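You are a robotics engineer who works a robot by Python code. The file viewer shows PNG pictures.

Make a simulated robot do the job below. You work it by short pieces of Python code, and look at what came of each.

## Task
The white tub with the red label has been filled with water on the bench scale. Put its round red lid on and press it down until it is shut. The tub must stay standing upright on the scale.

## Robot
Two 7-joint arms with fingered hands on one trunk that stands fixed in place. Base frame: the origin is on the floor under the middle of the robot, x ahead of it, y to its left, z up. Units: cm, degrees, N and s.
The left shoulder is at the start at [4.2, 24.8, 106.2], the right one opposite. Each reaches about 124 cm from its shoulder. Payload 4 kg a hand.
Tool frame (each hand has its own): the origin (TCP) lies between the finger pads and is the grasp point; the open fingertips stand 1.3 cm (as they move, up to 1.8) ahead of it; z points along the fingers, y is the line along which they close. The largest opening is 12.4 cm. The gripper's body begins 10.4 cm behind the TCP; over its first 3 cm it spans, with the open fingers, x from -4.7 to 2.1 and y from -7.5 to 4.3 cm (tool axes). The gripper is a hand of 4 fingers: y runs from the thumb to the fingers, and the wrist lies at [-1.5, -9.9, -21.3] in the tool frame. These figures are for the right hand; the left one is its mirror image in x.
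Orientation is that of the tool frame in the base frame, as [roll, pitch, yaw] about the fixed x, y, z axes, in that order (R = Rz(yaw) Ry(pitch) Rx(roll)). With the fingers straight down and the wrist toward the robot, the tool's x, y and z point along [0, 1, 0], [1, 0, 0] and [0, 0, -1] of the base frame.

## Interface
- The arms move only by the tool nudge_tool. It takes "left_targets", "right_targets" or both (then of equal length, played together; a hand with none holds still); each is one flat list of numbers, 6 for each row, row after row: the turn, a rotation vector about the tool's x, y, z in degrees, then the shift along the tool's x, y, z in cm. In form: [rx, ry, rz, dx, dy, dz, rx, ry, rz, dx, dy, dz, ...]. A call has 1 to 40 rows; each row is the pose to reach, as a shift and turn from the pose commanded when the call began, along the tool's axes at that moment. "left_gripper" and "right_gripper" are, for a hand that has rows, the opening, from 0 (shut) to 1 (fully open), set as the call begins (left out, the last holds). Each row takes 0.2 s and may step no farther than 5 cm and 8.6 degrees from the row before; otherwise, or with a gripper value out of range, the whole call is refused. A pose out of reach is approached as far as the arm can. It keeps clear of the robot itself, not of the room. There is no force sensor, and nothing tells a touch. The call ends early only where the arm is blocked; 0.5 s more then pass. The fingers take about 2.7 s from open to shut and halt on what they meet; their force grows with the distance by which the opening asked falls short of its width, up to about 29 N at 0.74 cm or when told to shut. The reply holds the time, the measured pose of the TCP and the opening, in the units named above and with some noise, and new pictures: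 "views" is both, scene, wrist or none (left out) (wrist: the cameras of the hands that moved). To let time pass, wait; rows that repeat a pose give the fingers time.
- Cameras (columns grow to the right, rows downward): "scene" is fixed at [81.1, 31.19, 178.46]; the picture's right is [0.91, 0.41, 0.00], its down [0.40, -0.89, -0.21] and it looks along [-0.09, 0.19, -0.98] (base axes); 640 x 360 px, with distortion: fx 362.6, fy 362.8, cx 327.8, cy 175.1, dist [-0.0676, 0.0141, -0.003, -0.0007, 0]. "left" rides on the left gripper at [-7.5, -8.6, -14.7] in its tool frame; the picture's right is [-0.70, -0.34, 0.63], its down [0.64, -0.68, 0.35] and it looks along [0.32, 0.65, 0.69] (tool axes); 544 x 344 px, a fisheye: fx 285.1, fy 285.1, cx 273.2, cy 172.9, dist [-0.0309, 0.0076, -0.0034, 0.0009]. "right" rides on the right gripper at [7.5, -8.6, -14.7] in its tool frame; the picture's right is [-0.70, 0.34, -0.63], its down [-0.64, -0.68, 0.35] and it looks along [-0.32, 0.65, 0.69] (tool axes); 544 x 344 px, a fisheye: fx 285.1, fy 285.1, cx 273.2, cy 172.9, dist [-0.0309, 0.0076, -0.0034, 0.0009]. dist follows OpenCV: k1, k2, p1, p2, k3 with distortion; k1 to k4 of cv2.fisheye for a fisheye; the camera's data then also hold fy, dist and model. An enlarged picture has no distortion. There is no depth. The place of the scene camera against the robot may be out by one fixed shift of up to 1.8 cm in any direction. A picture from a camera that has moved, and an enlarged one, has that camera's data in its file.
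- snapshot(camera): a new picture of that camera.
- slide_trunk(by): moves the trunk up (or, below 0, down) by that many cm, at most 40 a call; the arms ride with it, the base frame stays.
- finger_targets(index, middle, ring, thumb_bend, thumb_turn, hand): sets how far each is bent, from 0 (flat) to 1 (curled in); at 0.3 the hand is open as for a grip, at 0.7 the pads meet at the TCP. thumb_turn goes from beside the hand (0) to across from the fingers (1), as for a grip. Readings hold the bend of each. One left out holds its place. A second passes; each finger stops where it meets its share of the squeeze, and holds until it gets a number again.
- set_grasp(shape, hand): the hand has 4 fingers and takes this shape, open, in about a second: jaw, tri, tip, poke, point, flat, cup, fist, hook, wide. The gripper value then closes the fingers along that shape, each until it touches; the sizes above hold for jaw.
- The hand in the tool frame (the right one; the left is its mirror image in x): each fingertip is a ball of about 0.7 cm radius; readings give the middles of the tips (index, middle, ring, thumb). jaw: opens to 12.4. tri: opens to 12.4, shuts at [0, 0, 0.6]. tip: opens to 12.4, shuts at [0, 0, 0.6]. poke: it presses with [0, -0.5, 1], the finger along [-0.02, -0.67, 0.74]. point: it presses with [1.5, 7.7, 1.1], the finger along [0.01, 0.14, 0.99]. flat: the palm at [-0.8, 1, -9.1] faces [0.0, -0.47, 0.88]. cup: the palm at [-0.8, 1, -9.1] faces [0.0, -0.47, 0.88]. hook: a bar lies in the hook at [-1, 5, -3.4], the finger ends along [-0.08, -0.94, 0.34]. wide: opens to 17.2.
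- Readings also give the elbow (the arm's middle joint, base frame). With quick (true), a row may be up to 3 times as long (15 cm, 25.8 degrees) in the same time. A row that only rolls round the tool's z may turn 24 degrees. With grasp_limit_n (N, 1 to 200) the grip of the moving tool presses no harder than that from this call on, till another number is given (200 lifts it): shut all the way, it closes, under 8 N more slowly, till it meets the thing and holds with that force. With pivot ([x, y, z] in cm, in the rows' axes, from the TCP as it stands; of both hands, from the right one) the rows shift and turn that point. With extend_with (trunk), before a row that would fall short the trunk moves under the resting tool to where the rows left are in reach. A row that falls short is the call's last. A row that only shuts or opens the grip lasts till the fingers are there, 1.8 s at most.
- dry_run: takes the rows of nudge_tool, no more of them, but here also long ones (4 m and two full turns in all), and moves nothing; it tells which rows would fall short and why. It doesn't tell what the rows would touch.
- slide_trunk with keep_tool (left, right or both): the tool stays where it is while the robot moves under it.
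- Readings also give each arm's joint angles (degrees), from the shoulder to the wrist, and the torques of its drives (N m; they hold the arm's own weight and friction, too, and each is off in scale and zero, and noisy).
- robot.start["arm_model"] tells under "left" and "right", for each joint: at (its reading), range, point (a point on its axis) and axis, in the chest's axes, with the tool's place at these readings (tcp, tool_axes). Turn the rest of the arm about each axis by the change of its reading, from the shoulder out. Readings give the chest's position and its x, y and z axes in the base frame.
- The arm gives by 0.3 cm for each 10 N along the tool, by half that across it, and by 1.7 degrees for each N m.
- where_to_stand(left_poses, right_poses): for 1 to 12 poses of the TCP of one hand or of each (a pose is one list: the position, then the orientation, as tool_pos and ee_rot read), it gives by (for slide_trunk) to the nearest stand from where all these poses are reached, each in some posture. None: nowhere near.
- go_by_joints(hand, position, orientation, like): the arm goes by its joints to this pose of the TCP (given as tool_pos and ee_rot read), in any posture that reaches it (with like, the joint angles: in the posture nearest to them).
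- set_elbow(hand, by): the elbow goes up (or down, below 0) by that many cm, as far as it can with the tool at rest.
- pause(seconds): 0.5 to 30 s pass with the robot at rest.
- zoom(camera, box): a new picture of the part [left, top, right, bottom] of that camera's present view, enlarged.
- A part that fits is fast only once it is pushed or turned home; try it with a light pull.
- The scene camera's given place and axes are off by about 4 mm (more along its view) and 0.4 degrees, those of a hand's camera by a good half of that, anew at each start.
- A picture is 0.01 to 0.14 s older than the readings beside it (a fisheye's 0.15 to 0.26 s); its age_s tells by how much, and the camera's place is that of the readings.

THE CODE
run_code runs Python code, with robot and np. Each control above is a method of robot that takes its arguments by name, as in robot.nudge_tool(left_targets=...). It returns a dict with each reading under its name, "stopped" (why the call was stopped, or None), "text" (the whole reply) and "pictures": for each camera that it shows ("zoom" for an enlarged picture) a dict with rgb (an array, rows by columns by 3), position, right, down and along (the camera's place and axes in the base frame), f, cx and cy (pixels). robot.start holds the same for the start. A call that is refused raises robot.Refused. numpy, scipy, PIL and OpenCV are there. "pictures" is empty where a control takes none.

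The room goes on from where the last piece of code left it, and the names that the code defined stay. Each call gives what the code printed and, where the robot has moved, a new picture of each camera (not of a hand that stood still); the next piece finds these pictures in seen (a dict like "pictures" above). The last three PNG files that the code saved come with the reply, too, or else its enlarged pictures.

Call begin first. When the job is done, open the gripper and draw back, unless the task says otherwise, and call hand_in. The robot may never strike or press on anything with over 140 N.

Request:
begin()

```text
The code runs in /workdir/runs/start0.
t: 0.0
left_tool_pos: [42.12, 59.74, 105.03]
left_ee_rot: [-179.9, 0.0, 90.0]
left_gripper_width: 12.39
left_shape: jaw
left_bend: [0.3, 0.3, 0.3, 0.3, 0.98]
left_fingertips: [[-0.78, 6.88, 0.49], [0.96, 6.85, 0.54], [2.64, 7.04, -0.04], [0.0, -6.92, 0.09]]
left_joint angles: [2.7, 68.2, 54.4, 129.0, 83.0, -106.8, 21.3]
left_joint torques: [7.76, 44.45, 12.66, 1.31, -0.51, 0.42, -0.35]
left_elbow: [4.47, 74.29, 89.45]
right_tool_pos: [62.65, 9.64, 104.33]
right_ee_rot: [-179.9, 0.1, 90.0]
right_gripper_width: 12.36
right_shape: jaw
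right_bend: [0.3, 0.3, 0.3, 0.3, 0.98]
right_fingertips: [[0.74, 6.91, 0.5], [-0.91, 6.86, 0.48], [-2.64, 6.98, 0.04], [0.1, -6.88, 0.14]]
right_joint angles: [95.2, 15.2, -62.4, 113.1, 56.3, -115.4, 80.3]
right_joint torques: [38.34, 1.74, 14.95, -0.14, -1.27, 0.36, -0.27]
right_elbow: [55.41, -35.28, 104.8]
trunk travel left (down, up): [-22.5, 25.3]
chest position: [0.57, 0.36, 106.53]
chest axes: [[0.9876, -0.0006, -0.157], [0.0, 1.0, -0.0039], [0.157, 0.0039, 0.9876]]
at 0 s; pictures: scene, right, left
```

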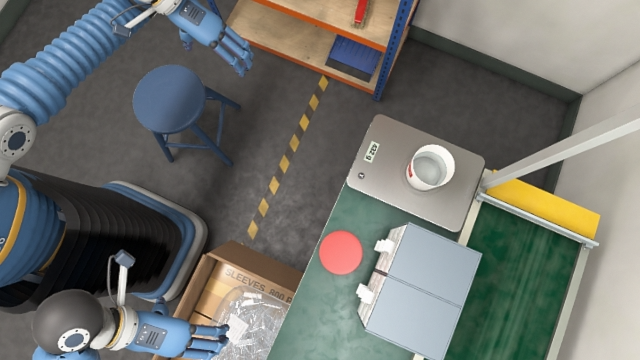

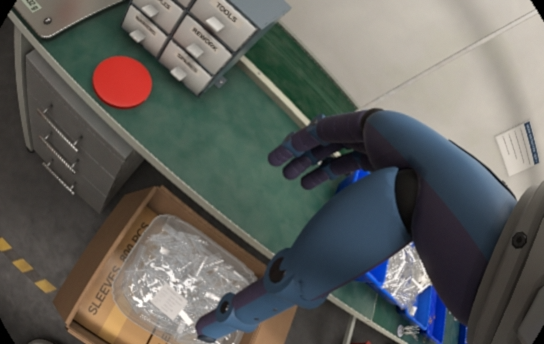

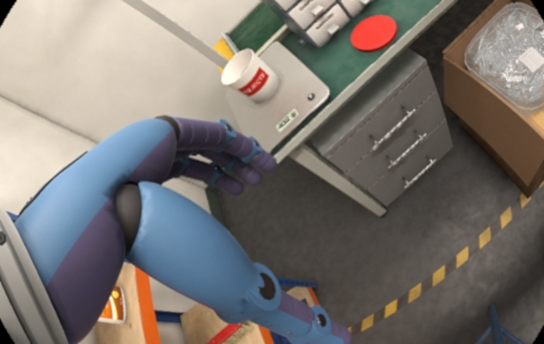

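```python
print(robot.start.keys())
print(robot.start['arm_model'])
for k,v in robot.start['pictures'].items():
    print(k,{a:b for a,b in v.items() if a!='rgb'})
from PIL import Image
z1=robot.zoom(camera='scene',box=[380,125,480,210])
z2=robot.zoom(camera='scene',box=[300,215,400,290])
z3=robot.zoom(camera='left',box=[200,0,420,140])
for i,z in enumerate([z1,z2,z3]):
    p=z['pictures']['zoom']; print({a:b for a,b in p.items() if a!='rgb'},p['rgb'].shape)
```

```text
dict_keys(['stopped', 'text', 't', 'left_tool_pos', 'left_ee_rot', 'left_gripper_width', 'left_shape', 'left_bend', 'left_fingertips', 'left_joint angles', 'left_joint torques', 'left_elbow', 'right_tool_pos', 'right_ee_rot', 'right_gripper_width', 'right_shape', 'right_bend', 'right_fingertips', 'right_joint angles', 'right_joint torques', 'right_elbow', 'trunk travel left (down, up)', 'chest position', 'chest axes', 'pictures', 'arm_model'])
{'left': {'at': [2.68, 68.23, 54.45, 129.0, 82.98, -106.75, 21.28], 'range': [[-66.0, 170.0], [-23.0, 147.0], [-147.0, 147.0], [2.0, 144.0], [-164.0, 164.0], [-115.0, 115.0], [-172.0, 172.0]], 'point': [[3.53, 15.86, 0.21], [3.53, 24.39, 0.25], [3.81, 38.9, -5.48], [6.46, 73.85, -15.96], [14.05, 71.76, -2.28], [27.43, 60.23, 25.18], [31.4, 60.27, 21.37]], 'axis': [[0.0006, -1.0, -0.0039], [0.9987, 0.0004, 0.0507], [-0.0182, -0.9301, 0.3668], [0.8401, -0.2132, -0.4988], [-0.4098, 0.353, -0.8411], [-0.2501, -0.9302, -0.2685], [-0.7218, -0.0057, 0.692]], 'slides': [False, False, False, False, False, False, False], 'tcp': [40.62, 58.89, 5.71], 'tool_axes': [[-0.0011, 1.0, 0.007], [0.9871, 0.0, 0.16], [0.16, 0.0071, -0.9871]]}, 'right': {'at': [95.25, 15.22, -62.35, 113.12, 56.34, -115.43, 80.34], 'range': [[-66.0, 170.0], [-23.0, 147.0], [-147.0, 147.0], [2.0, 144.0],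 [-164.0, 164.0], [-115.0, 115.0], [-172.0, 172.0]], 'point': [[3.55, -16.69, 0.09], [3.56, -25.22, 0.05], [18.54, -29.32, 1.47], [54.19, -35.74, 6.57], [54.53, -21.77, 13.92], [47.82, 7.2, 27.38], [51.79, 7.22, 23.57]], 'axis': [[0.0006, -1.0, -0.0039], [0.0955, 0.0039, -0.9954], [0.9607, -0.2623, 0.0912], [-0.2056, -0.4513, 0.8684], [-0.2057, 0.8875, 0.4125], [0.6824, -0.172, 0.7104], [0.7218, 0.0051, -0.6921]], 'slides': [False, False, False, False, False, False, False], 'tcp': [61.01, 8.83, 7.93], 'tool_axes': [[-0.0007, 1.0, 0.0066], [0.9871, -0.0003, 0.1599], [0.1599, 0.0066, -0.9871]]}}
scene {'position': array([ 81.1 ,  31.19, 178.46]), 'right': array([0.9126, 0.4088, 0.    ]), 'down': array([ 0.3998, -0.8927, -0.2081]), 'along': array([-0.0851,  0.1899, -0.9781]), 'f': 362.6, 'cx': 327.8, 'cy': 175.1, 'fy': 362.8, 'dist': array([-0.0676,  0.0141, -0.003 , -0.0007,  0.    ]), 'model': 'radial', 'age_s': 0.069}
right {'position': array([ 53.98,  17.11, 118.89]), 'right': array([ 0.3381, -0.6965,  0.6329]), 'down': array([-0.6823, -0.6446, -0.3449]), 'along': array([ 0.6483, -0.3152, -0.6931]), 'f': 285.1, 'cx': 273.2, 'cy': 172.9, 'fy': 285.1, 'dist': array([-0.0309,  0.0076, -0.0034,  0.0009]), 'model': 'fisheye', 'age_s': 0.189}
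left {'position': array([ 33.5 ,  52.05, 119.78]), 'right': array([-0.3379, -0.6967, -0.6327]), 'down': array([-0.6819,  0.6446, -0.3456]), 'along': array([ 0.6487,  0.3147, -0.6929]), 'f': 285.1, 'cx': 273.2, 'cy': 172.9, 'fy': 285.1, 'dist': array([-0.0309,  0.0076, -0.0034,  0.0009]), 'model': 'fisheye', 'age_s': 0.248}
{'position': array([ 81.1 ,  31.19, 178.46]), 'right': array([0.9126, 0.4088, 0.    ]), 'down': array([ 0.3998, -0.8927, -0.2081]), 'along': array([-0.0851,  0.1899, -0.9781]), 'f': 1509.4, 'cx': -110.2, 'cy': 210.1, 'age_s': 0.069} (358, 640, 3)
{'position': array([ 81.1 ,  31.19, 178.46]), 'right': array([0.9126, 0.4088, 0.    ]), 'down': array([ 0.3998, -0.8927, -0.2081]), 'along': array([-0.0851,  0.1899, -0.9781]), 'f': 1702.1, 'cx': 213.9, 'cy': -187.7, 'age_s': 0.069} (358, 640, 3)
{'position': array([ 33.5 ,  52.05, 119.78]), 'right': array([-0.3379, -0.6967, -0.6327]), 'down': array([-0.6819,  0.6446, -0.3456]), 'along': array([ 0.6487,  0.3147, -0.6929]), 'f': 551.5, 'cx': 169.0, 'cy': 524.8, 'age_s': 0.248} (544, 544, 3)
at 0 s; pictures: 002_zoom.png, 003_zoom.png, 004_zoom.png
```

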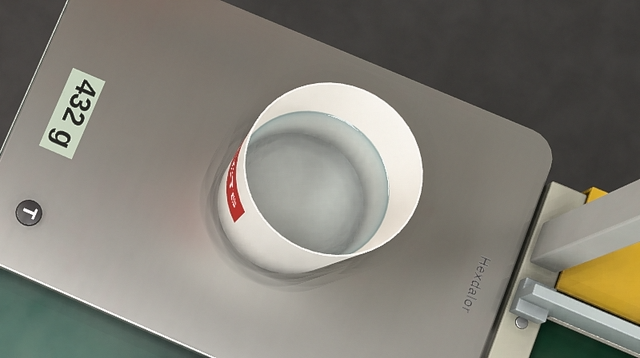

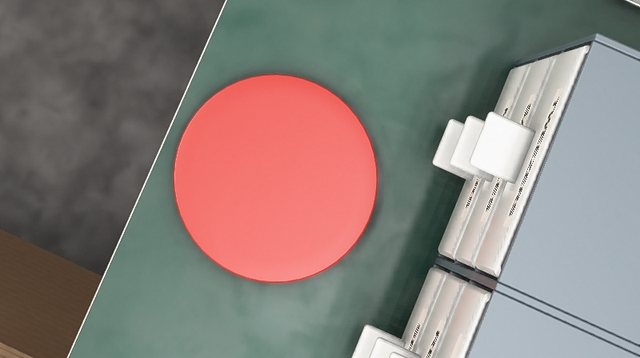

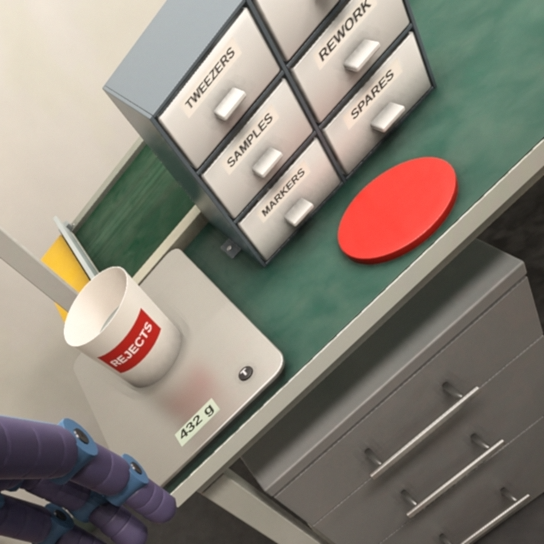

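```python
import cv2
from scipy.spatial.transform import Rotation as Ro
from scipy.optimize import least_squares
def ray(p,u,v):
    if 'model' in p and p['model']=='fisheye':
        K=np.array([[p['f'],0,p['cx']],[0,p['fy'],p['cy']],[0,0,1]])
        x,y=cv2.fisheye.undistortPoints(np.array([[[u,v]]],float),K,np.array(p['dist'],float))[0,0]
    elif 'dist' in p:
        K=np.array([[p['f'],0,p['cx']],[0,p['fy'],p['cy']],[0,0,1]])
        x,y=cv2.undistortPoints(np.array([[[u,v]]],float),K,np.array(p['dist'],float))[0,0]
    else:
        x,y=(u-p['cx'])/p['f'],(v-p['cy'])/p['f']
    d=x*np.array(p['right'])+y*np.array(p['down'])+np.array(p['along'])
    return np.array(p['position'],float),d/np.linalg.norm(d)
def proj(p,P):
    P=np.atleast_2d(P)-np.array(p['position'])
    c=np.stack([P@p['right'],P@p['down'],P@p['along']],1)
    if 'model' in p and p['model']=='fisheye':
        r=np.hypot(c[:,0],c[:,1]); th=np.arctan2(r,c[:,2]); k=p['dist']
        td=th*(1+k[0]*th**2+k[1]*th**4+k[2]*th**6+k[3]*th**8)
        return np.stack([p['f']*td*c[:,0]/r+p['cx'],p['fy']*td*c[:,1]/r+p['cy']],1)
    if 'dist' in p:
        K=np.array([[p['f'],0,p['cx']],[0,p['fy'],p['cy']],[0,0,1]])
        return cv2.projectPoints(c,np.zeros(3),np.zeros(3),K,np.array(p['dist'],float))[0][:,0]
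    return np.stack([p['f']*c[:,0]/c[:,2]+p['cx'],p['f']*c[:,1]/c[:,2]+p['cy']],1)
def atz(p,u,v,z):
    o,d=ray(p,u,v); return o+d*(z-o[2])/d[2]
def tri(*obs):
    A=np.zeros((3,3));b=np.zeros(3);rs=[]
    for p,u,v in obs:
        o,d=ray(p,u,v);M=np.eye(3)-np.outer(d,d);A+=M;b+=M@o;rs.append((o,d))
    X=np.linalg.solve(A,b)
    return X,[round(float(np.linalg.norm(np.cross(X-o,d))),2) for o,d in rs]
Z=lambda cam,box: robot.zoom(camera=cam,box=box)['pictures']['zoom']
s1,s2,l1=[z['pictures']['zoom'] for z in (z1,z2,z3)]
r1=Z('right',[70,40,180,130])
l2=Z('left',[335,0,415,70])
l3=Z('left',[210,35,300,115])
print(tri((s1,29,212),(l1,246,373)))
print(tri((s2,275,177),(l1,398,208),(robot.start['pictures']['right'],122,81)))
print(tri((s1,334,169),(l1,96,307)))
```

```text
(array([81.06367096, 54.40705204, 78.41050684]), [0.06, 0.06])
(array([84.33651836, 32.63349167, 77.13844747]), [0.14, 0.1, 0.17])
(array([97.0515915 , 62.10793143, 88.5785199 ]), [0.0, 0.0])
at 0 s; pictures: 005_zoom.png, 006_zoom.png, 007_zoom.png
```

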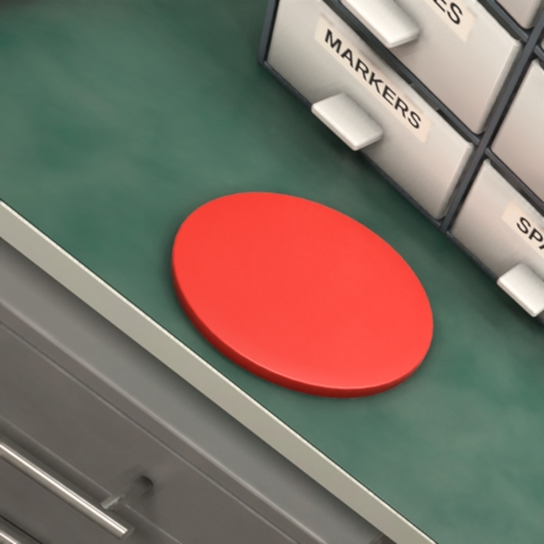

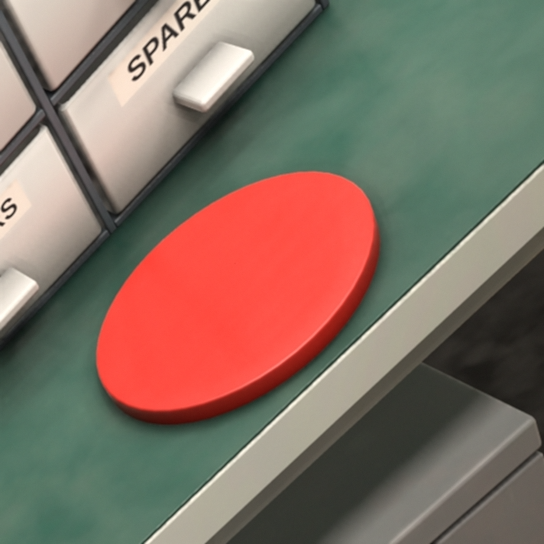

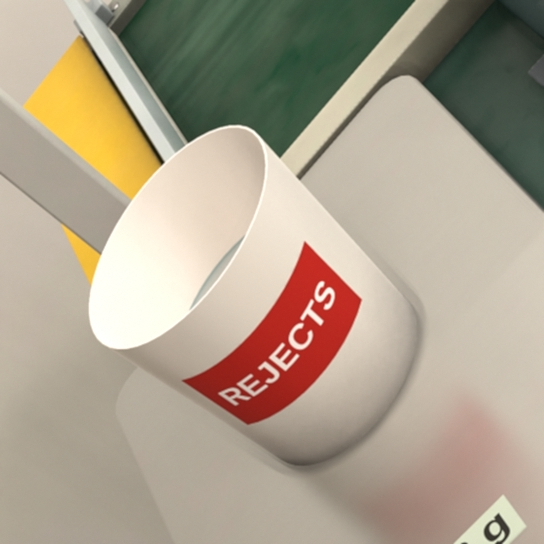

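```python
def redmask(p):
    a=p['rgb'].astype(float)
    m=((a[...,0]-a[...,1])>45)&(a[...,0]>1.35*a[...,1])
    m=cv2.morphologyEx(m.astype(np.uint8),cv2.MORPH_OPEN,np.ones((3,3)))
    return m
def contour(m):
    cs,_=cv2.findContours(m,cv2.RETR_EXTERNAL,cv2.CHAIN_APPROX_NONE)
    return max(cs,key=cv2.contourArea)[:,0,:].astype(float)
th=np.linspace(0,2*np.pi,180,endpoint=False)
def circ(c,r,n=(0,0,1)):
    n=np.array(n,float);n/=np.linalg.norm(n)
    a=np.cross([0,1,0],n);a/=np.linalg.norm(a);b=np.cross(n,a)
    return np.array(c)+r*(np.outer(np.cos(th),a)+np.outer(np.sin(th),b))
def hullres(p,P,pts):
    h=cv2.convexHull(proj(p,P).astype(np.float32))
    return np.array([cv2.pointPolygonTest(h,(float(u),float(v)),True) for u,v in pts])
obs=[(p,contour(redmask(p))[::6]) for p in (s2,r1,l2)]
def res(x):
    P=np.vstack([circ([x[0],x[1],x[2]],x[3]),circ([x[0],x[1],x[2]-x[4]],x[3])])
    return np.concatenate([hullres(p,P,c)-0.5 for p,c in obs])
f=least_squares(res,[84.3,32.6,77.5,6,1],diff_step=1e-4,x_scale=1,loss='soft_l1')
print(f.x,np.std(f.fun))
for o in obs:
    def res1(x):
        P=np.vstack([circ([x[0],x[1],f.x[2]],x[2]),circ([x[0],x[1],f.x[2]-x[3]],x[2])])
        return hullres(o[0],P,o[1])-0.5
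    g=least_squares(res1,[84.3,32.6,6,1],diff_step=1e-4);print(g.x,np.std(g.fun))
zb=76.6
print('edge',atz(s2,227,0,zb),atz(s2,69,357,zb),atz(r1,0,201,zb),atz(r1,435,543,zb),atz(l2,143,543,zb),atz(l2,543,163,zb))
print('cab bottom',atz(r1,262,62,zb),atz(r1,543,322,zb))
print('cab top corner',tri((s2,597,35),(l1,157,122)))
print('handle',tri((s2,449,146),(r1,347,120),(l1,299,211)), tri((s2,502,147),(l1,230,103)))
for uv in [(245,170),(423,170),(332,83),(338,256)]: print(atz(s1,*uv,88.6))
S=robot.start['pictures']['scene']
print('post',tri((s1,545,255),(l3,140,250)), atz(S,486,183,78))
```

```text
[84.54647159 32.83162079 77.35931989  5.81646045  0.94166076] 2.802731160470673
[84.38543389 32.53631959  5.96211655  1.        ] 0.27606137237119266
[84.53269394 32.82858425  5.80399472  0.80752851] 0.3335210768216919
[84.5740294  32.8927632   5.85462911  0.94034653] 1.0718911047214623
edge [77.64159503 40.81620079 76.6       ] [77.70232641 18.45818683 76.6       ] [77.69770079 42.38030489 76.6       ] [77.80083699 19.98419215 76.6       ] [77.5216504  42.64774345 76.6       ] [77.51543535 23.71053195 76.6       ]
cab bottom [94.6998139  44.33378538 76.6       ] [94.85883596 24.87555092 76.6       ]
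cab top corner (array([95.07970295, 44.54787326, 97.01613793]), [0.02, 0.02])
handle (array([92.80494692, 38.32876969, 79.71749412]), [0.26, 0.1, 0.31]) (array([93.51358433, 38.34169719, 93.32706541]), [0.18, 0.18])
[92.09828138 59.81532558 88.6       ]
[102.04182135  64.26954335  88.6       ]
[95.00062931 67.19044473 88.6       ]
[99.17777214 57.12690549 88.6       ]
post (array([112.89648767,  65.56965069,  81.77391725]), [0.85, 0.85]) [114.59538125  67.01819654  78.        ]
at 0 s; pictures: none, as the robot has not moved
```

```python
def Rm(rpy): return Ro.from_euler('xyz',rpy,degrees=True)
last=dict(robot.start)
cmd={h:(np.array(last[h+'_tool_pos'],float),Rm(last[h+'_ee_rot'])) for h in('left','right')}
def rows_to(h,pos,rpy=None,step=2.0,astep=5.0,nmin=1,ease=True):
    p0,R0=cmd[h]
    R1=R0 if rpy is None else (rpy if isinstance(rpy,Ro) else Rm(rpy))
    d=R0.inv().apply(np.array(pos,float)-p0); rv=(R0.inv()*R1).as_rotvec(degrees=True)
    k=1.5 if ease else 1
    n=int(max(nmin,np.ceil(k*np.linalg.norm(d)/step),np.ceil(k*np.linalg.norm(rv)/astep)))
    n=min(n,40)
    s=np.arange(1,n+1)/n
    if ease: s=3*s**2-2*s**3
    return [float(v) for t in s for v in np.r_[rv*t,d*t]],R1
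def show(r,h='left'):
    print('t',r['t'],'stop',r['stopped'],'pos',r[h+'_tool_pos'],'rot',r[h+'_ee_rot'],'w',r[h+'_gripper_width'],'elb',r[h+'_elbow'])
def move(h,pos,rpy=None,step=2.5,astep=6.0,nmin=1,ease=True,quiet=False,**kw):
    global last
    rows,R1=rows_to(h,pos,rpy,step,astep,nmin,ease)
    r=robot.nudge_tool(**{h+'_targets':rows},**kw)
    last=r
    if r['stopped']:
        print(r['text']); cmd[h]=(np.array(r[h+'_tool_pos'],float),Rm(r[h+'_ee_rot']))
    else: cmd[h]=(np.array(pos,float),R1)
    if not quiet: show(r,h)
    return r
for poses in ([[84.5,32.8,77.5,180,0,0]],[[84.5,32.8,77.5,180,0,20]],[[84.5,32.8,77.5,180,0,40]],[[97,62,88.5,180,0,90]],[[97,62,88.5,180,0,60]],[[97,62,88.5,180,0,30]],[[84.5,32.8,77.5,180,0,10],[84.5,32.8,95,180,0,10],[97,62,88.5,180,0,70],[97,62,98,180,0,70]]):
    print(poses,robot.where_to_stand(left_poses=poses)['text'])
rows,_=rows_to('left',[84,58,103],[180,0,80])
print(robot.dry_run(left_targets=rows)['text'])
```

```text
[[84.5, 32.8, 77.5, 180, 0, 0]] by: -20.0
[[84.5, 32.8, 77.5, 180, 0, 20]] by: 0.0
[[84.5, 32.8, 77.5, 180, 0, 40]] by: 0.0
[[97, 62, 88.5, 180, 0, 90]] by: -10.0
[[97, 62, 88.5, 180, 0, 60]] by: -10.0
[[97, 62, 88.5, 180, 0, 30]] by: None
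[[84.5, 32.8, 77.5, 180, 0, 10], [84.5, 32.8, 95, 180, 0, 10], [97, 62, 88.5, 180, 0, 70], [97, 62, 98, 180, 0, 70]] by: -10.0
every row is in reach
left fingertips at the last pose, as now bent (base frame): [[90.5, 55.9, 102.7], [90.8, 57.6, 102.7], [91.2, 59.2, 103.2], [77.1, 59.1, 103.1]]
at 0 s; pictures: scene
```

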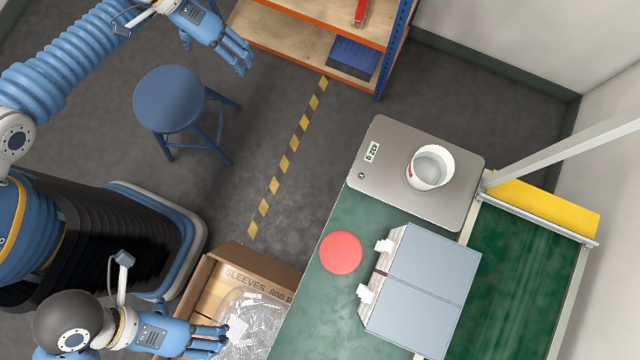

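```python
r=move('left',[66,58,105],[180,0,85])
r=robot.slide_trunk(by=-10,keep_tool='both'); print(r['text'])
for h in('left','right'): cmd[h]=(np.array(r[h+'_tool_pos'],float),Rm(r[h+'_ee_rot']))
r=move('left',[84,62,101],[180,0,80])
print(r['text'])
```

```text
t 4.3 stop None pos [66.08, 57.9, 105.26] rot [179.9, 0.1, 84.9] w 12.39 elb [11.38, 75.16, 117.6]
t: 6.5
left_tool_pos: [66.13, 57.91, 105.37]
left_ee_rot: [179.8, 0.0, 84.9]
left_gripper_width: 12.39
left_shape: jaw
left_bend: [0.3, 0.3, 0.3, 0.3, 0.98]
left_fingertips: [[-0.78, 6.88, 0.49], [0.96, 6.85, 0.54], [2.64, 7.04, -0.04], [0.0, -6.92, 0.09]]
left_joint angles: [1.8, 104.5, 41.6, 102.7, 99.0, -75.7, 17.8]
left_joint torques: [14.62, 42.13, 18.77, -1.66, -0.58, 0.48, -0.31]
left_elbow: [13.65, 74.41, 108.94]
right_tool_pos: [62.57, 9.63, 104.41]
right_ee_rot: [180.0, 0.1, 90.0]
right_gripper_width: 12.36
right_shape: jaw
right_bend: [0.3, 0.3, 0.3, 0.3, 0.98]
right_fingertips: [[0.74, 6.91, 0.5], [-0.91, 6.86, 0.48], [-2.64, 6.98, 0.04], [0.1, -6.88, 0.14]]
right_joint angles: [117.1, 15.3, -62.5, 109.4, 69.5, -115.6, 83.1]
right_joint torques: [36.68, 3.09, 14.33, -3.58, -1.31, 0.49, -0.24]
right_elbow: [56.75, -35.52, 105.38]
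trunk travel left (down, up): [-12.5, 35.3]
chest position: [3.65, 0.35, 95.89]
chest axes: [[0.9546, -0.0012, -0.2978], [0.0, 1.0, -0.0039], [0.2978, 0.0038, 0.9546]]
t 9.9 stop None pos [83.8, 62.04, 100.83] rot [-179.9, 0.1, 80.4] w 12.39 elb [26.06, 68.54, 115.97]
t: 9.9
left_tool_pos: [83.8, 62.04, 100.83]
left_ee_rot: [-179.9, 0.1, 80.4]
left_gripper_width: 12.39
left_shape: jaw
left_bend: [0.3, 0.3, 0.3, 0.3, 0.98]
left_fingertips: [[-0.78, 6.88, 0.49], [0.96, 6.85, 0.54], [2.64, 7.04, -0.04], [0.0, -6.92, 0.09]]
left_joint angles: [-20.0, 120.2, 43.4, 77.5, 113.3, -59.9, -1.2]
left_joint torques: [24.16, 34.79, 19.32, -2.79, -0.24, 0.4, -0.33]
left_elbow: [26.06, 68.54, 115.97]
right_tool_pos: [62.62, 9.62, 104.4]
right_ee_rot: [-179.9, 0.1, 90.0]
right_gripper_width: 12.36
right_shape: jaw
right_bend: [0.3, 0.3, 0.3, 0.3, 0.98]
right_fingertips: [[0.74, 6.91, 0.5], [-0.91, 6.86, 0.48], [-2.64, 6.98, 0.04], [0.1, -6.88, 0.14]]
right_joint angles: [117.0, 15.3, -62.5, 109.5, 69.5, -115.6, 83.1]
right_joint torques: [37.04, 3.77, 14.93, -2.55, -1.15, 0.33, -0.26]
right_elbow: [56.79, -35.41, 105.33]
left joints allow a turn about the tool's z of: [100.0, -150.0]
trunk travel left (down, up): [-12.5, 35.3]
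chest position: [3.81, 0.25, 95.72]
chest axes: [[0.9544, -0.0012, -0.2985], [0.0001, 1.0, -0.0037], [0.2985, 0.0036, 0.9544]]
at 10 s; pictures: scene, left
```

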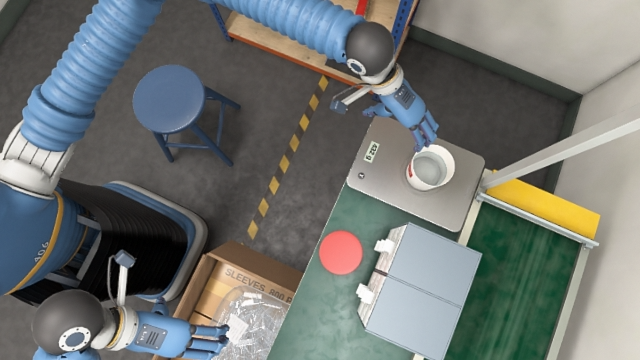

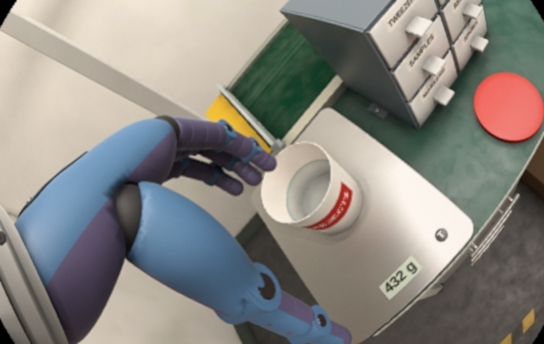

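```python
def zoom_at(cam,P,half=60):
    p=robot.snapshot(camera=cam)['pictures'][cam]
    u,v=proj(p,P)[0]
    H,W=p['rgb'].shape[:2]
    u=min(max(u,half),W-half); v=min(max(v,half),H-half)
    return Z(cam,[int(u-half),int(v-half),int(u+half),int(v+half)])
T0=np.array([97.05,62.1,88.6])
robot.pause(seconds=0.5)
ta=zoom_at('left',T0-[0,0,2],62)
r=move('left',[96,64,101],[180,0,70]); print(r['left_joint angles'])
robot.pause(seconds=0.5)
tb=zoom_at('left',T0-[0,0,2],70)
tr=zoom_at('right',T0-[0,0,3],45)
```

```text
t 12.5 stop None pos [95.8, 63.98, 100.78] rot [-180.0, 0.1, 70.0] w 12.39 elb [39.6, 60.6, 114.26]
[-38.7, 133.5, 54.0, 46.6, 129.4, -65.2, -27.9]
at 13 s; pictures: scene, left, 023_zoom.png, 027_zoom.png, 029_zoom.png
```

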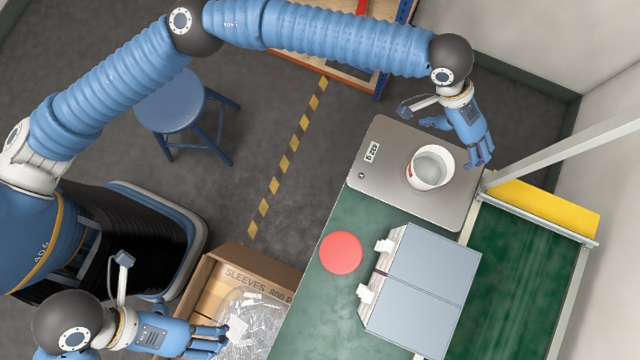

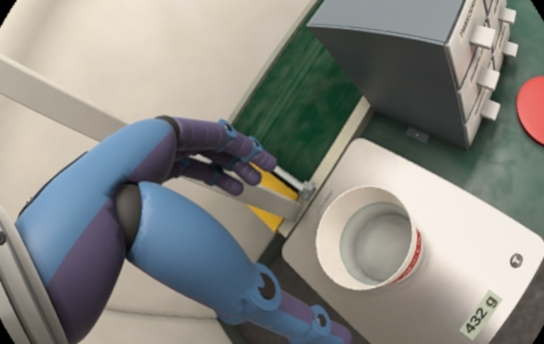

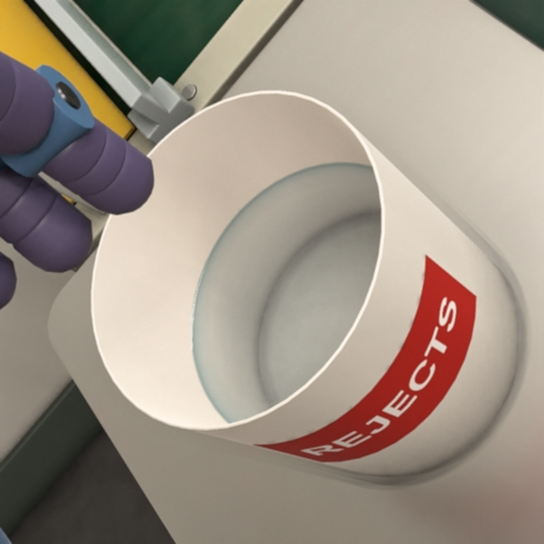

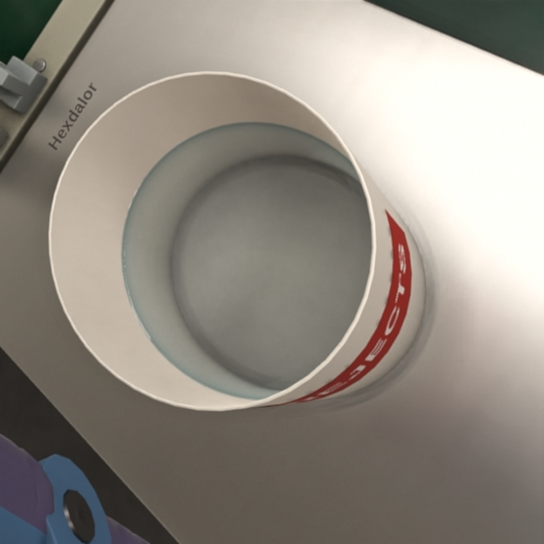

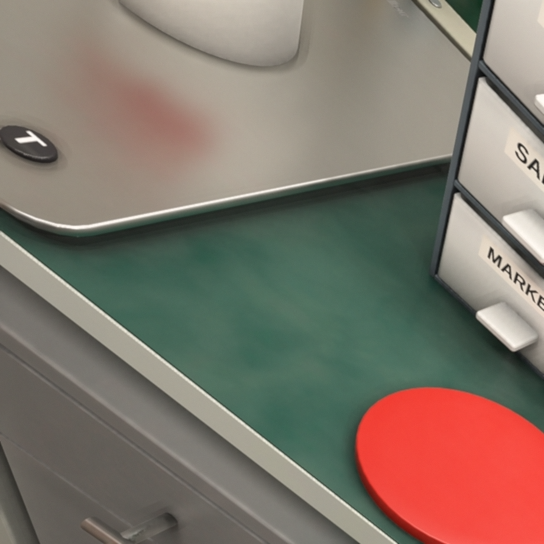

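```python
from scipy.ndimage import map_coordinates, gaussian_filter
def curve_dist(p,P,pts):
    q=proj(p,P); a=q; b=np.roll(q,-1,0); ab=b-a
    out=[]
    for x in pts:
        t=np.clip(((x-a)*ab).sum(1)/(ab*ab).sum(1),0,1); c=a+ab*t[:,None]
        d=np.linalg.norm(x-c,axis=1); i=d.argmin()
        out.append(d[i]*np.sign(ab[i,0]*(x-c[i])[1]-ab[i,1]*(x-c[i])[0]))
    return np.array(out)
def ridge(p,pts,w=4):
    g=gaussian_filter(p['rgb'].astype(float).mean(2),0.7)
    e=cv2.fitEllipse(np.array(pts,np.float32)); (cx,cy),(A,B),an=e; an=np.radians(an)
    out=[]
    for t in np.linspace(0,2*np.pi,72,endpoint=False):
        M=np.array([[np.cos(an),-np.sin(an)],[np.sin(an),np.cos(an)]])
        q=M@[A/2*np.cos(t),B/2*np.sin(t)]+[cx,cy]; n=M@[B*np.cos(t),A*np.sin(t)]; n/=np.linalg.norm(n)
        s=np.arange(-w,w+.01,.25)
        F=lambda s: map_coordinates(g,[q[1]+s*n[1],q[0]+s*n[0]],order=1)
        sc=np.minimum(F(s)-F(s-3),F(s)-F(s+3))
        if sc.max()>4: out.append(q+s[sc.argmax()]*n)
    return np.array(out)
pa=ridge(ta,[(275,92),(350,125),(383,220),(360,315),(290,397),(200,430),(120,392),(92,300),(108,215),(200,112)])
pb=ridge(tb,[(205,72),(310,108),(374,240),(340,345),(210,409),(100,365),(50,240),(90,127)])
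pl=ridge(l3,[(232,126),(266,170),(245,245),(190,315),(118,349),(89,310),(120,218),(175,155)],3)
print(len(pa),len(pb),len(pl))
O=[(ta,pa),(tb,pb),(l3,pl)]
f=least_squares(lambda x:np.concatenate([curve_dist(p,circ(x[:3],x[3]),q) for p,q in O[:2]]),[97,62,88.6,5.5],loss='soft_l1');print(f.x,np.std(f.fun))
f2=least_squares(lambda x:np.concatenate([curve_dist(p,circ(x[:3],x[3]),q) for p,q in O]),[97,62,88.6,5.5],loss='soft_l1');print(f2.x,np.std(f2.fun))
for p,q in O:
    g=least_squares(lambda x:curve_dist(p,circ([x[0],x[1],f.x[2]],x[2]),q),[97,62,5.5],loss='soft_l1');print(g.x,np.std(g.fun))
print('T button',tri((tr,29,143),(l1,246,373),(s1,29,212)))
```

```text
61 72 39
[97.39709214 62.46952638 88.16989222  5.48278014] 1.777751675122637
[97.18944246 62.40345664 88.57554482  5.41178688] 2.9168424361567644
[97.419452   62.35952009  5.43649264] 0.3010465638569459
[97.38608031 62.50888515  5.48699535] 0.40888161358372227
[98.33131204 62.35337434  5.45112462] 0.29751639988674045
T button (array([81.20187069, 54.36115685, 78.28262115]), [0.19, 0.11, 0.15])
at 13 s; pictures: none, as the robot has not moved
```

```python
r=move('left',[80,54,103],[180,0,55]); print(r['left_joint angles'])
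r=robot.slide_trunk(by=-6,keep_tool='both'); show(r); show(r,'right')
for h in('left','right'): cmd[h]=(np.array(r[h+'_tool_pos'],float),Rm(r[h+'_ee_rot']))
rows,_=rows_to('left',[82,35,94],[180,0,10])
print(robot.dry_run(left_targets=rows)['text'])
rows,_=rows_to('left',[84.5,32.8,77.5],[180,0,8])
print(robot.dry_run(left_targets=rows)['text'])
```

```text
t 15.8 stop None pos [79.93, 53.91, 102.76] rot [-180.0, -0.1, 55.2] w 12.39 elb [26.1, 69.47, 114.11]
[-22.2, 118.1, 52.2, 82.9, 122.7, -66.3, -21.1]
t 17.5 stop None pos [79.83, 54.06, 102.92] rot [-180.0, -0.1, 55.2] w 12.39 elb [27.4, 69.01, 109.08]
t 17.5 stop None pos [62.57, 9.65, 104.37] rot [-179.9, 0.1, 90.0] w 12.36 elb [56.98, -35.26, 105.46]
every row is in reach
left fingertips at the last pose, as now bent (base frame): [[82.4, 27.9, 93.5], [84.0, 28.2, 93.5], [85.7, 28.4, 94.0], [80.8, 41.7, 93.9]]
every row is in reach
left fingertips at the last pose, as now bent (base frame): [[84.6, 25.7, 77.0], [86.3, 25.9, 77.0], [88.0, 26.1, 77.5], [83.5, 39.5, 77.4]]
at 18 s; pictures: scene, left
```

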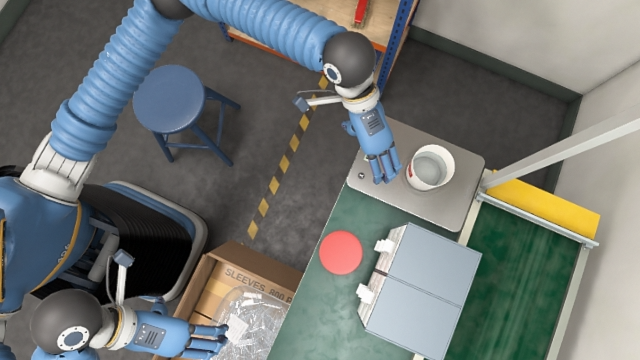

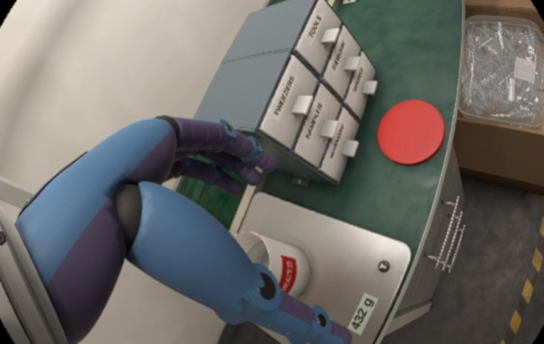

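```python
L0=np.array([84.5,32.8,77.3])
la=zoom_at('left',L0,50)
r=move('left',[81,35,96],[180,0,8]); print(r['left_joint angles'])
r=robot.set_grasp(shape='wide',hand='left'); print(r['left_gripper_width'],r['left_bend'],r['left_fingertips'])
lb=zoom_at('left',L0,70)
r=move('left',[83,33,87],[180,0,8]); print(r['left_joint angles'])
robot.pause(seconds=0.5)
lc=zoom_at('left',L0,80)
rb=zoom_at('right',L0+[0,0,6],70)
```

```text
t 20.5 stop None pos [81.01, 34.82, 95.9] rot [180.0, 0.0, 7.9] w 12.39 elb [37.1, 63.57, 108.04]
[-28.5, 128.4, 66.4, 82.4, 141.4, -78.3, -54.7]
16.86 [0.18, 0.19, 0.18, 0.42, 0.97] [[-0.81, 9.19, -1.04], [0.88, 9.18, -1.14], [2.64, 9.03, -1.53], [0.02, -8.89, -1.25]]
t 23.0 stop None pos [82.99, 32.8, 86.85] rot [180.0, 0.1, 7.9] w 17.21 elb [39.2, 63.39, 105.44]
[-33.7, 128.6, 64.6, 85.3, 139.7, -70.9, -56.8]
at 24 s; pictures: scene, left, 041_zoom.png, 045_zoom.png, 047_zoom.png
```

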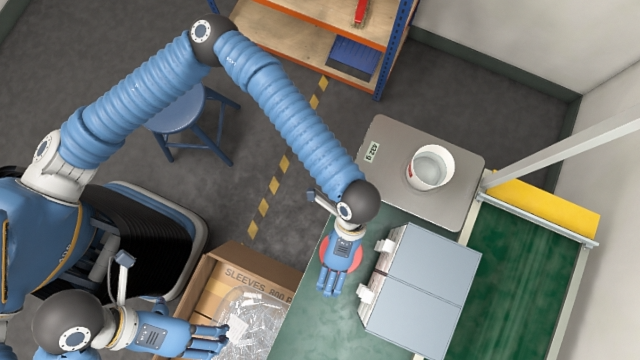

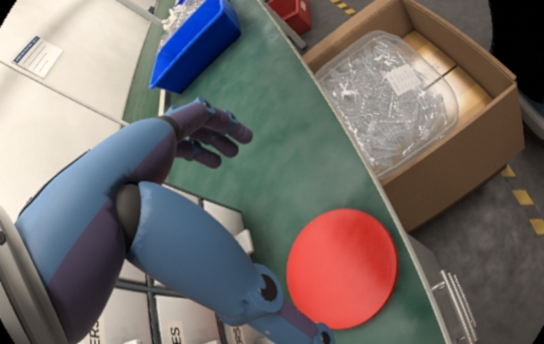

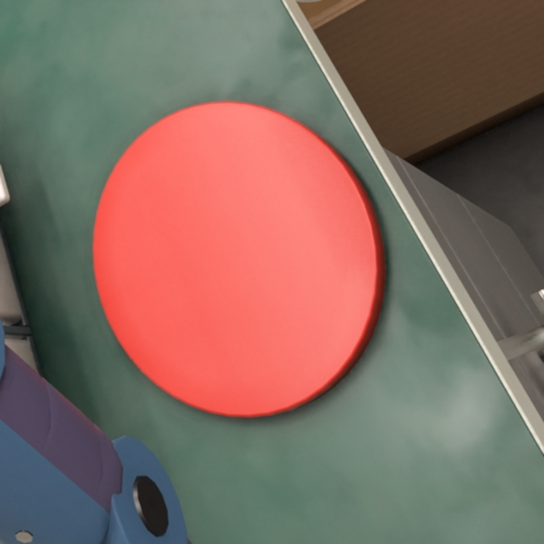

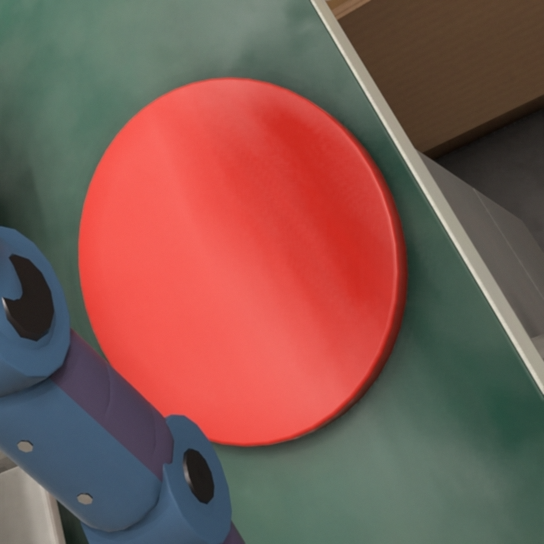

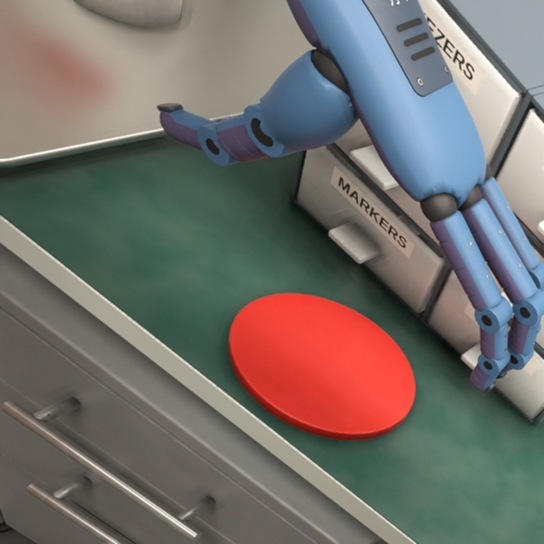

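```python
def edgepts(p,step=6,keep=None):
    c=contour(redmask(p))
    H,W=p['rgb'].shape[:2]
    c=c[(c[:,0]>2)&(c[:,1]>2)&(c[:,0]<W-3)&(c[:,1]<H-3)]
    if keep is not None: c=c[keep(c)]
    return c[::step]
def lidP(x,r,h,n=(0,0,1)):
    n=np.array(n,float);n/=np.linalg.norm(n);x=np.array(x[:3])
    return np.vstack([circ(x,r-0.1,n),circ(x-0.03*n,r-0.03,n),circ(x-0.1*n,r,n),circ(x-h*n,r,n)])
obs=[(la,edgepts(la)),(lb,edgepts(lb)),(lc,edgepts(lc,keep=lambda c:~((c[:,0]<225)&(c[:,1]>315))))]
def fitlid(obs,x0):
    return least_squares(lambda x:np.concatenate([hullres(p,lidP(x,x[3],x[4]),c)-0.5 for p,c in obs]),x0,diff_step=1e-4,loss='soft_l1')
f=fitlid(obs,[84.5,32.8,77.3,5.85,0.9]);print(f.x,np.std(f.fun))
for o in obs+[(rb,edgepts(rb)),(r1,edgepts(r1))]:
    g=least_squares(lambda x:hullres(o[0],lidP([x[0],x[1],f.x[2]],x[2],x[3]),o[1])-0.5,[84.5,32.8,5.85,0.9],diff_step=1e-4,loss='soft_l1');print(g.x,np.std(g.fun))
# right camera candidates
def camof(h,pos,rpy):
    R=Rm(rpy); s=1 if h=='right' else -1
    return np.array(pos)+R.apply([7.5*s,-8.6,-14.7]),R.apply([-0.32*s,0.65,0.69])
for pos,rpy in (([66,14,86],[180,0,125]),([68,16,90],[160,0,120]),([68,18,86],[150,0,120]),([68,18,86],[-150,0,120]),([70,16,84],[140,0,120])):
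    rows,_=rows_to('right',pos,rpy)
    print(pos,rpy,np.round(camof('right',pos,rpy),2).tolist(),robot.dry_run(right_targets=rows)['text'])
```

```text
[85.03921367 33.40240654 77.59341944  5.81176953  0.96180429] 5.8202798086599
[84.4930584  33.46256195  5.80271635  0.8106763 ] 1.1739811615698077
[85.02828469 33.43217356  5.83774037  0.79867062] 0.6827345724323172
[85.13288971 33.41621963  5.8342827   0.81529003] 0.7762507040307017
[84.42379644 32.77614691  5.79154304  0.86688599] 0.35496033390969384
[84.40742753 32.76466163  5.78452762  0.86022742] 0.35422249519900356
[66, 14, 86] [180, 0, 125] [[54.65, 15.21, 100.7], [0.72, 0.11, -0.69]] every row is in reach
right fingertips at the last pose, as now bent (base frame): [[71.1, 18.5, 85.6], [72.1, 17.1, 85.6], [73.1, 15.8, 86.1], [60.3, 10.0, 86.0]]
[68, 16, 90] [160, 0, 120] [[52.9, 15.94, 100.87], [0.89, 0.15, -0.43]] every row is in reach
right fingertips at the last pose, as now bent (base frame): [[73.3, 19.9, 92.0], [74.1, 18.5, 92.0], [74.9, 17.0, 92.5], [62.3, 12.7, 87.6]]
[68, 18, 86] [150, 0, 120] [[51.43, 17.1, 94.43], [0.95, 0.18, -0.27]] every row is in reach
right fingertips at the last pose, as now bent (base frame): [[72.9, 21.7, 89.1], [73.8, 20.2, 89.1], [74.5, 18.7, 89.6], [62.8, 15.0, 82.6]]
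[68, 18, 86] [-150, 0, 120] [[64.17, 24.45, 103.03], [0.35, -0.17, -0.92]] every row is in reach
right fingertips at the last pose, as now bent (base frame): [[72.5, 21.5, 82.2], [73.3, 20.0, 82.2], [74.5, 18.7, 82.6], [62.7, 14.9, 89.5]]
[70, 16, 84] [140, 0, 120] [[52.36, 14.48, 89.73], [0.98, 0.19, -0.11]] every row is in reach
right fingertips at the last pose, as now bent (base frame): [[74.4, 19.4, 88.2], [75.2, 17.9, 88.2], [75.9, 16.4, 88.6], [65.4, 13.3, 79.6]]
at 24 s; pictures: scene
```

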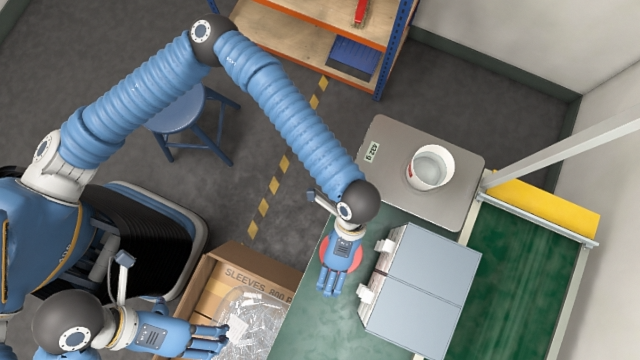

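```python
rc0=zoom_at('right',L0,45)
r=move('right',[65,17,88],[150,0,125]); print(r['right_joint angles'])
robot.pause(seconds=0.5)
rc=zoom_at('right',L0+[0,0,6],80)
rd=zoom_at('right',L0,55)
re=zoom_at('right',T0-[0,0,4],40)
```

```text
t 27.1 stop None pos [65.01, 16.95, 88.08] rot [149.8, 0.0, 125.1] w 12.36 elb [57.22, -42.76, 95.32]
[121.9, 24.0, -79.0, 126.2, 41.0, -73.4, 75.0]
at 28 s; pictures: scene, right, 060_zoom.png, 062_zoom.png, 064_zoom.png
```

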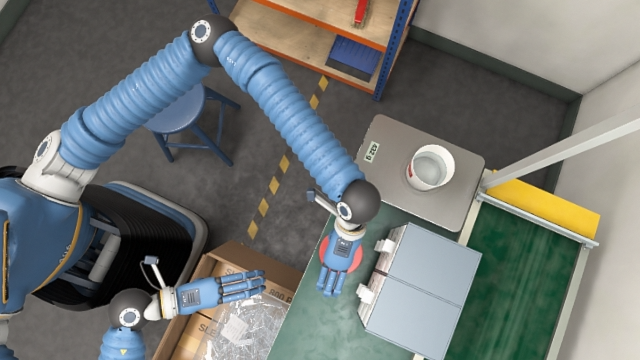

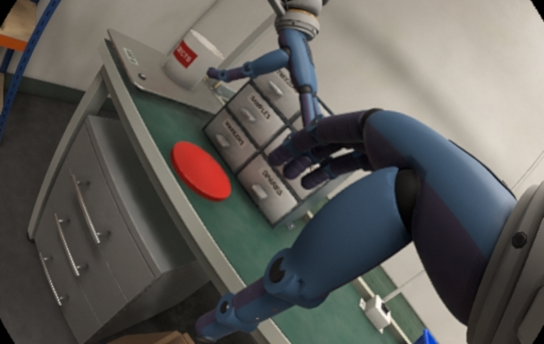

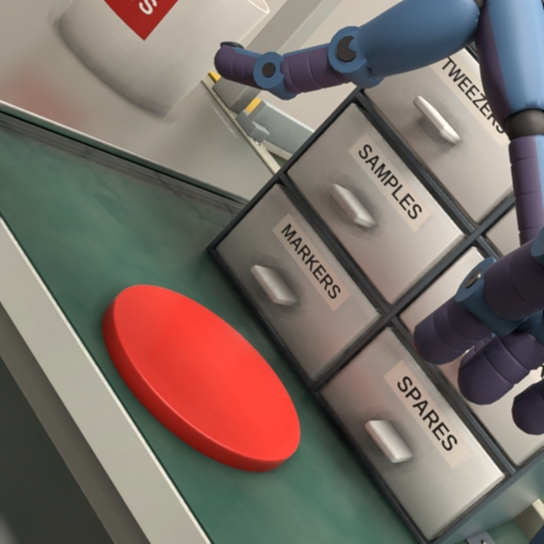

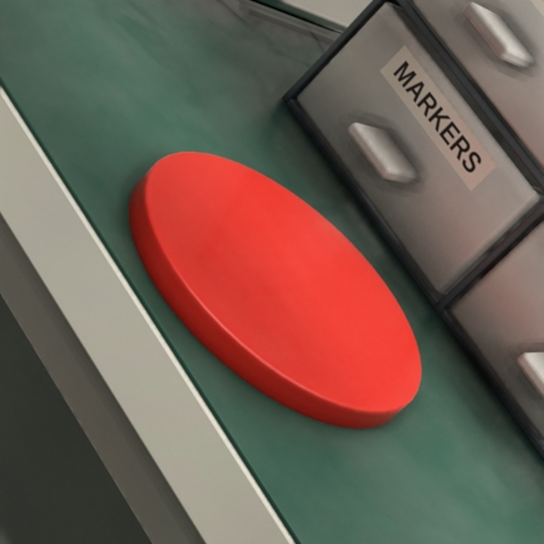

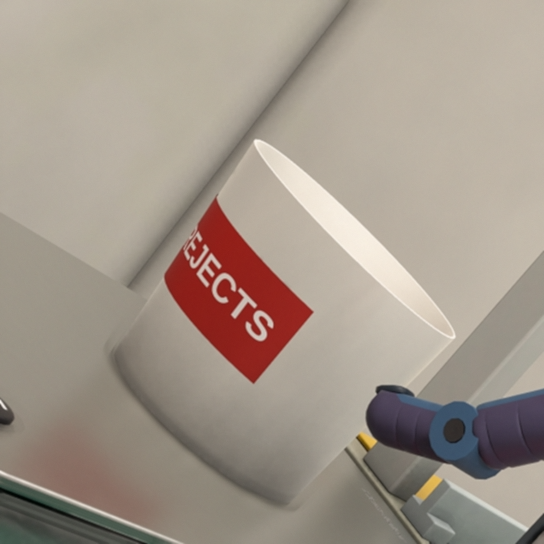

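```python
def corr(p,d):
    # d: rotvec(deg) and shift(cm) in hand-fixed camera axes B
    B=p.get('B')
    q=dict(p)
    M=np.array([p['right'],p['down'],p['along']]).T
    Rr=Ro.from_rotvec(np.radians(M@d[:3]))
    for k in('right','down','along'): q[k]=Rr.apply(p[k])
    q['position']=np.array(p['position'])+M@d[3:6]
    return q
print([np.round(p['along'],3) for p in (r1,rb,robot.start['pictures']['right'])])
pe=np.array([(256,140),(290,157),(340,199),(400,258),(440,309),(454,335),(430,327),(380,287),(320,228),(275,175)],float)
# check ridge on re and s1
pe2=ridge(re,pe,4); ps=ridge(s1,[(245,170),(423,170),(332,83),(338,256),(397,108),(272,231),(270,108),(397,231)],3)
print(len(pe2),len(ps))
def draw(p,curves=(),pts=(),name='o.png',s=1):
    im=cv2.resize(np.ascontiguousarray(p['rgb']),None,fx=s,fy=s,interpolation=cv2.INTER_CUBIC)
    for P,col in curves:
        q=(proj(p,P)+0.5)*s-0.5
        for u,v in q[::2]: cv2.circle(im,(int(round(u)),int(round(v))),1,col,-1)
    for u,v in pts: cv2.circle(im,(int(round((u+.5)*s-.5)),int(round((v+.5)*s-.5))),1,(0,0,255),-1)
    Image.fromarray(im).save(name)
draw(re,pts=pe2,name='a.png',s=2);draw(s1,pts=ps,name='b.png',s=2)
draw(rd,pts=edgepts(rd),name='c.png',s=1)
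```

```text
[array([ 0.648, -0.315, -0.693]), array([ 0.648, -0.316, -0.693]), array([ 0.648, -0.315, -0.693])]
40 53
at 28 s; pictures: a.png, b.png, c.png
```

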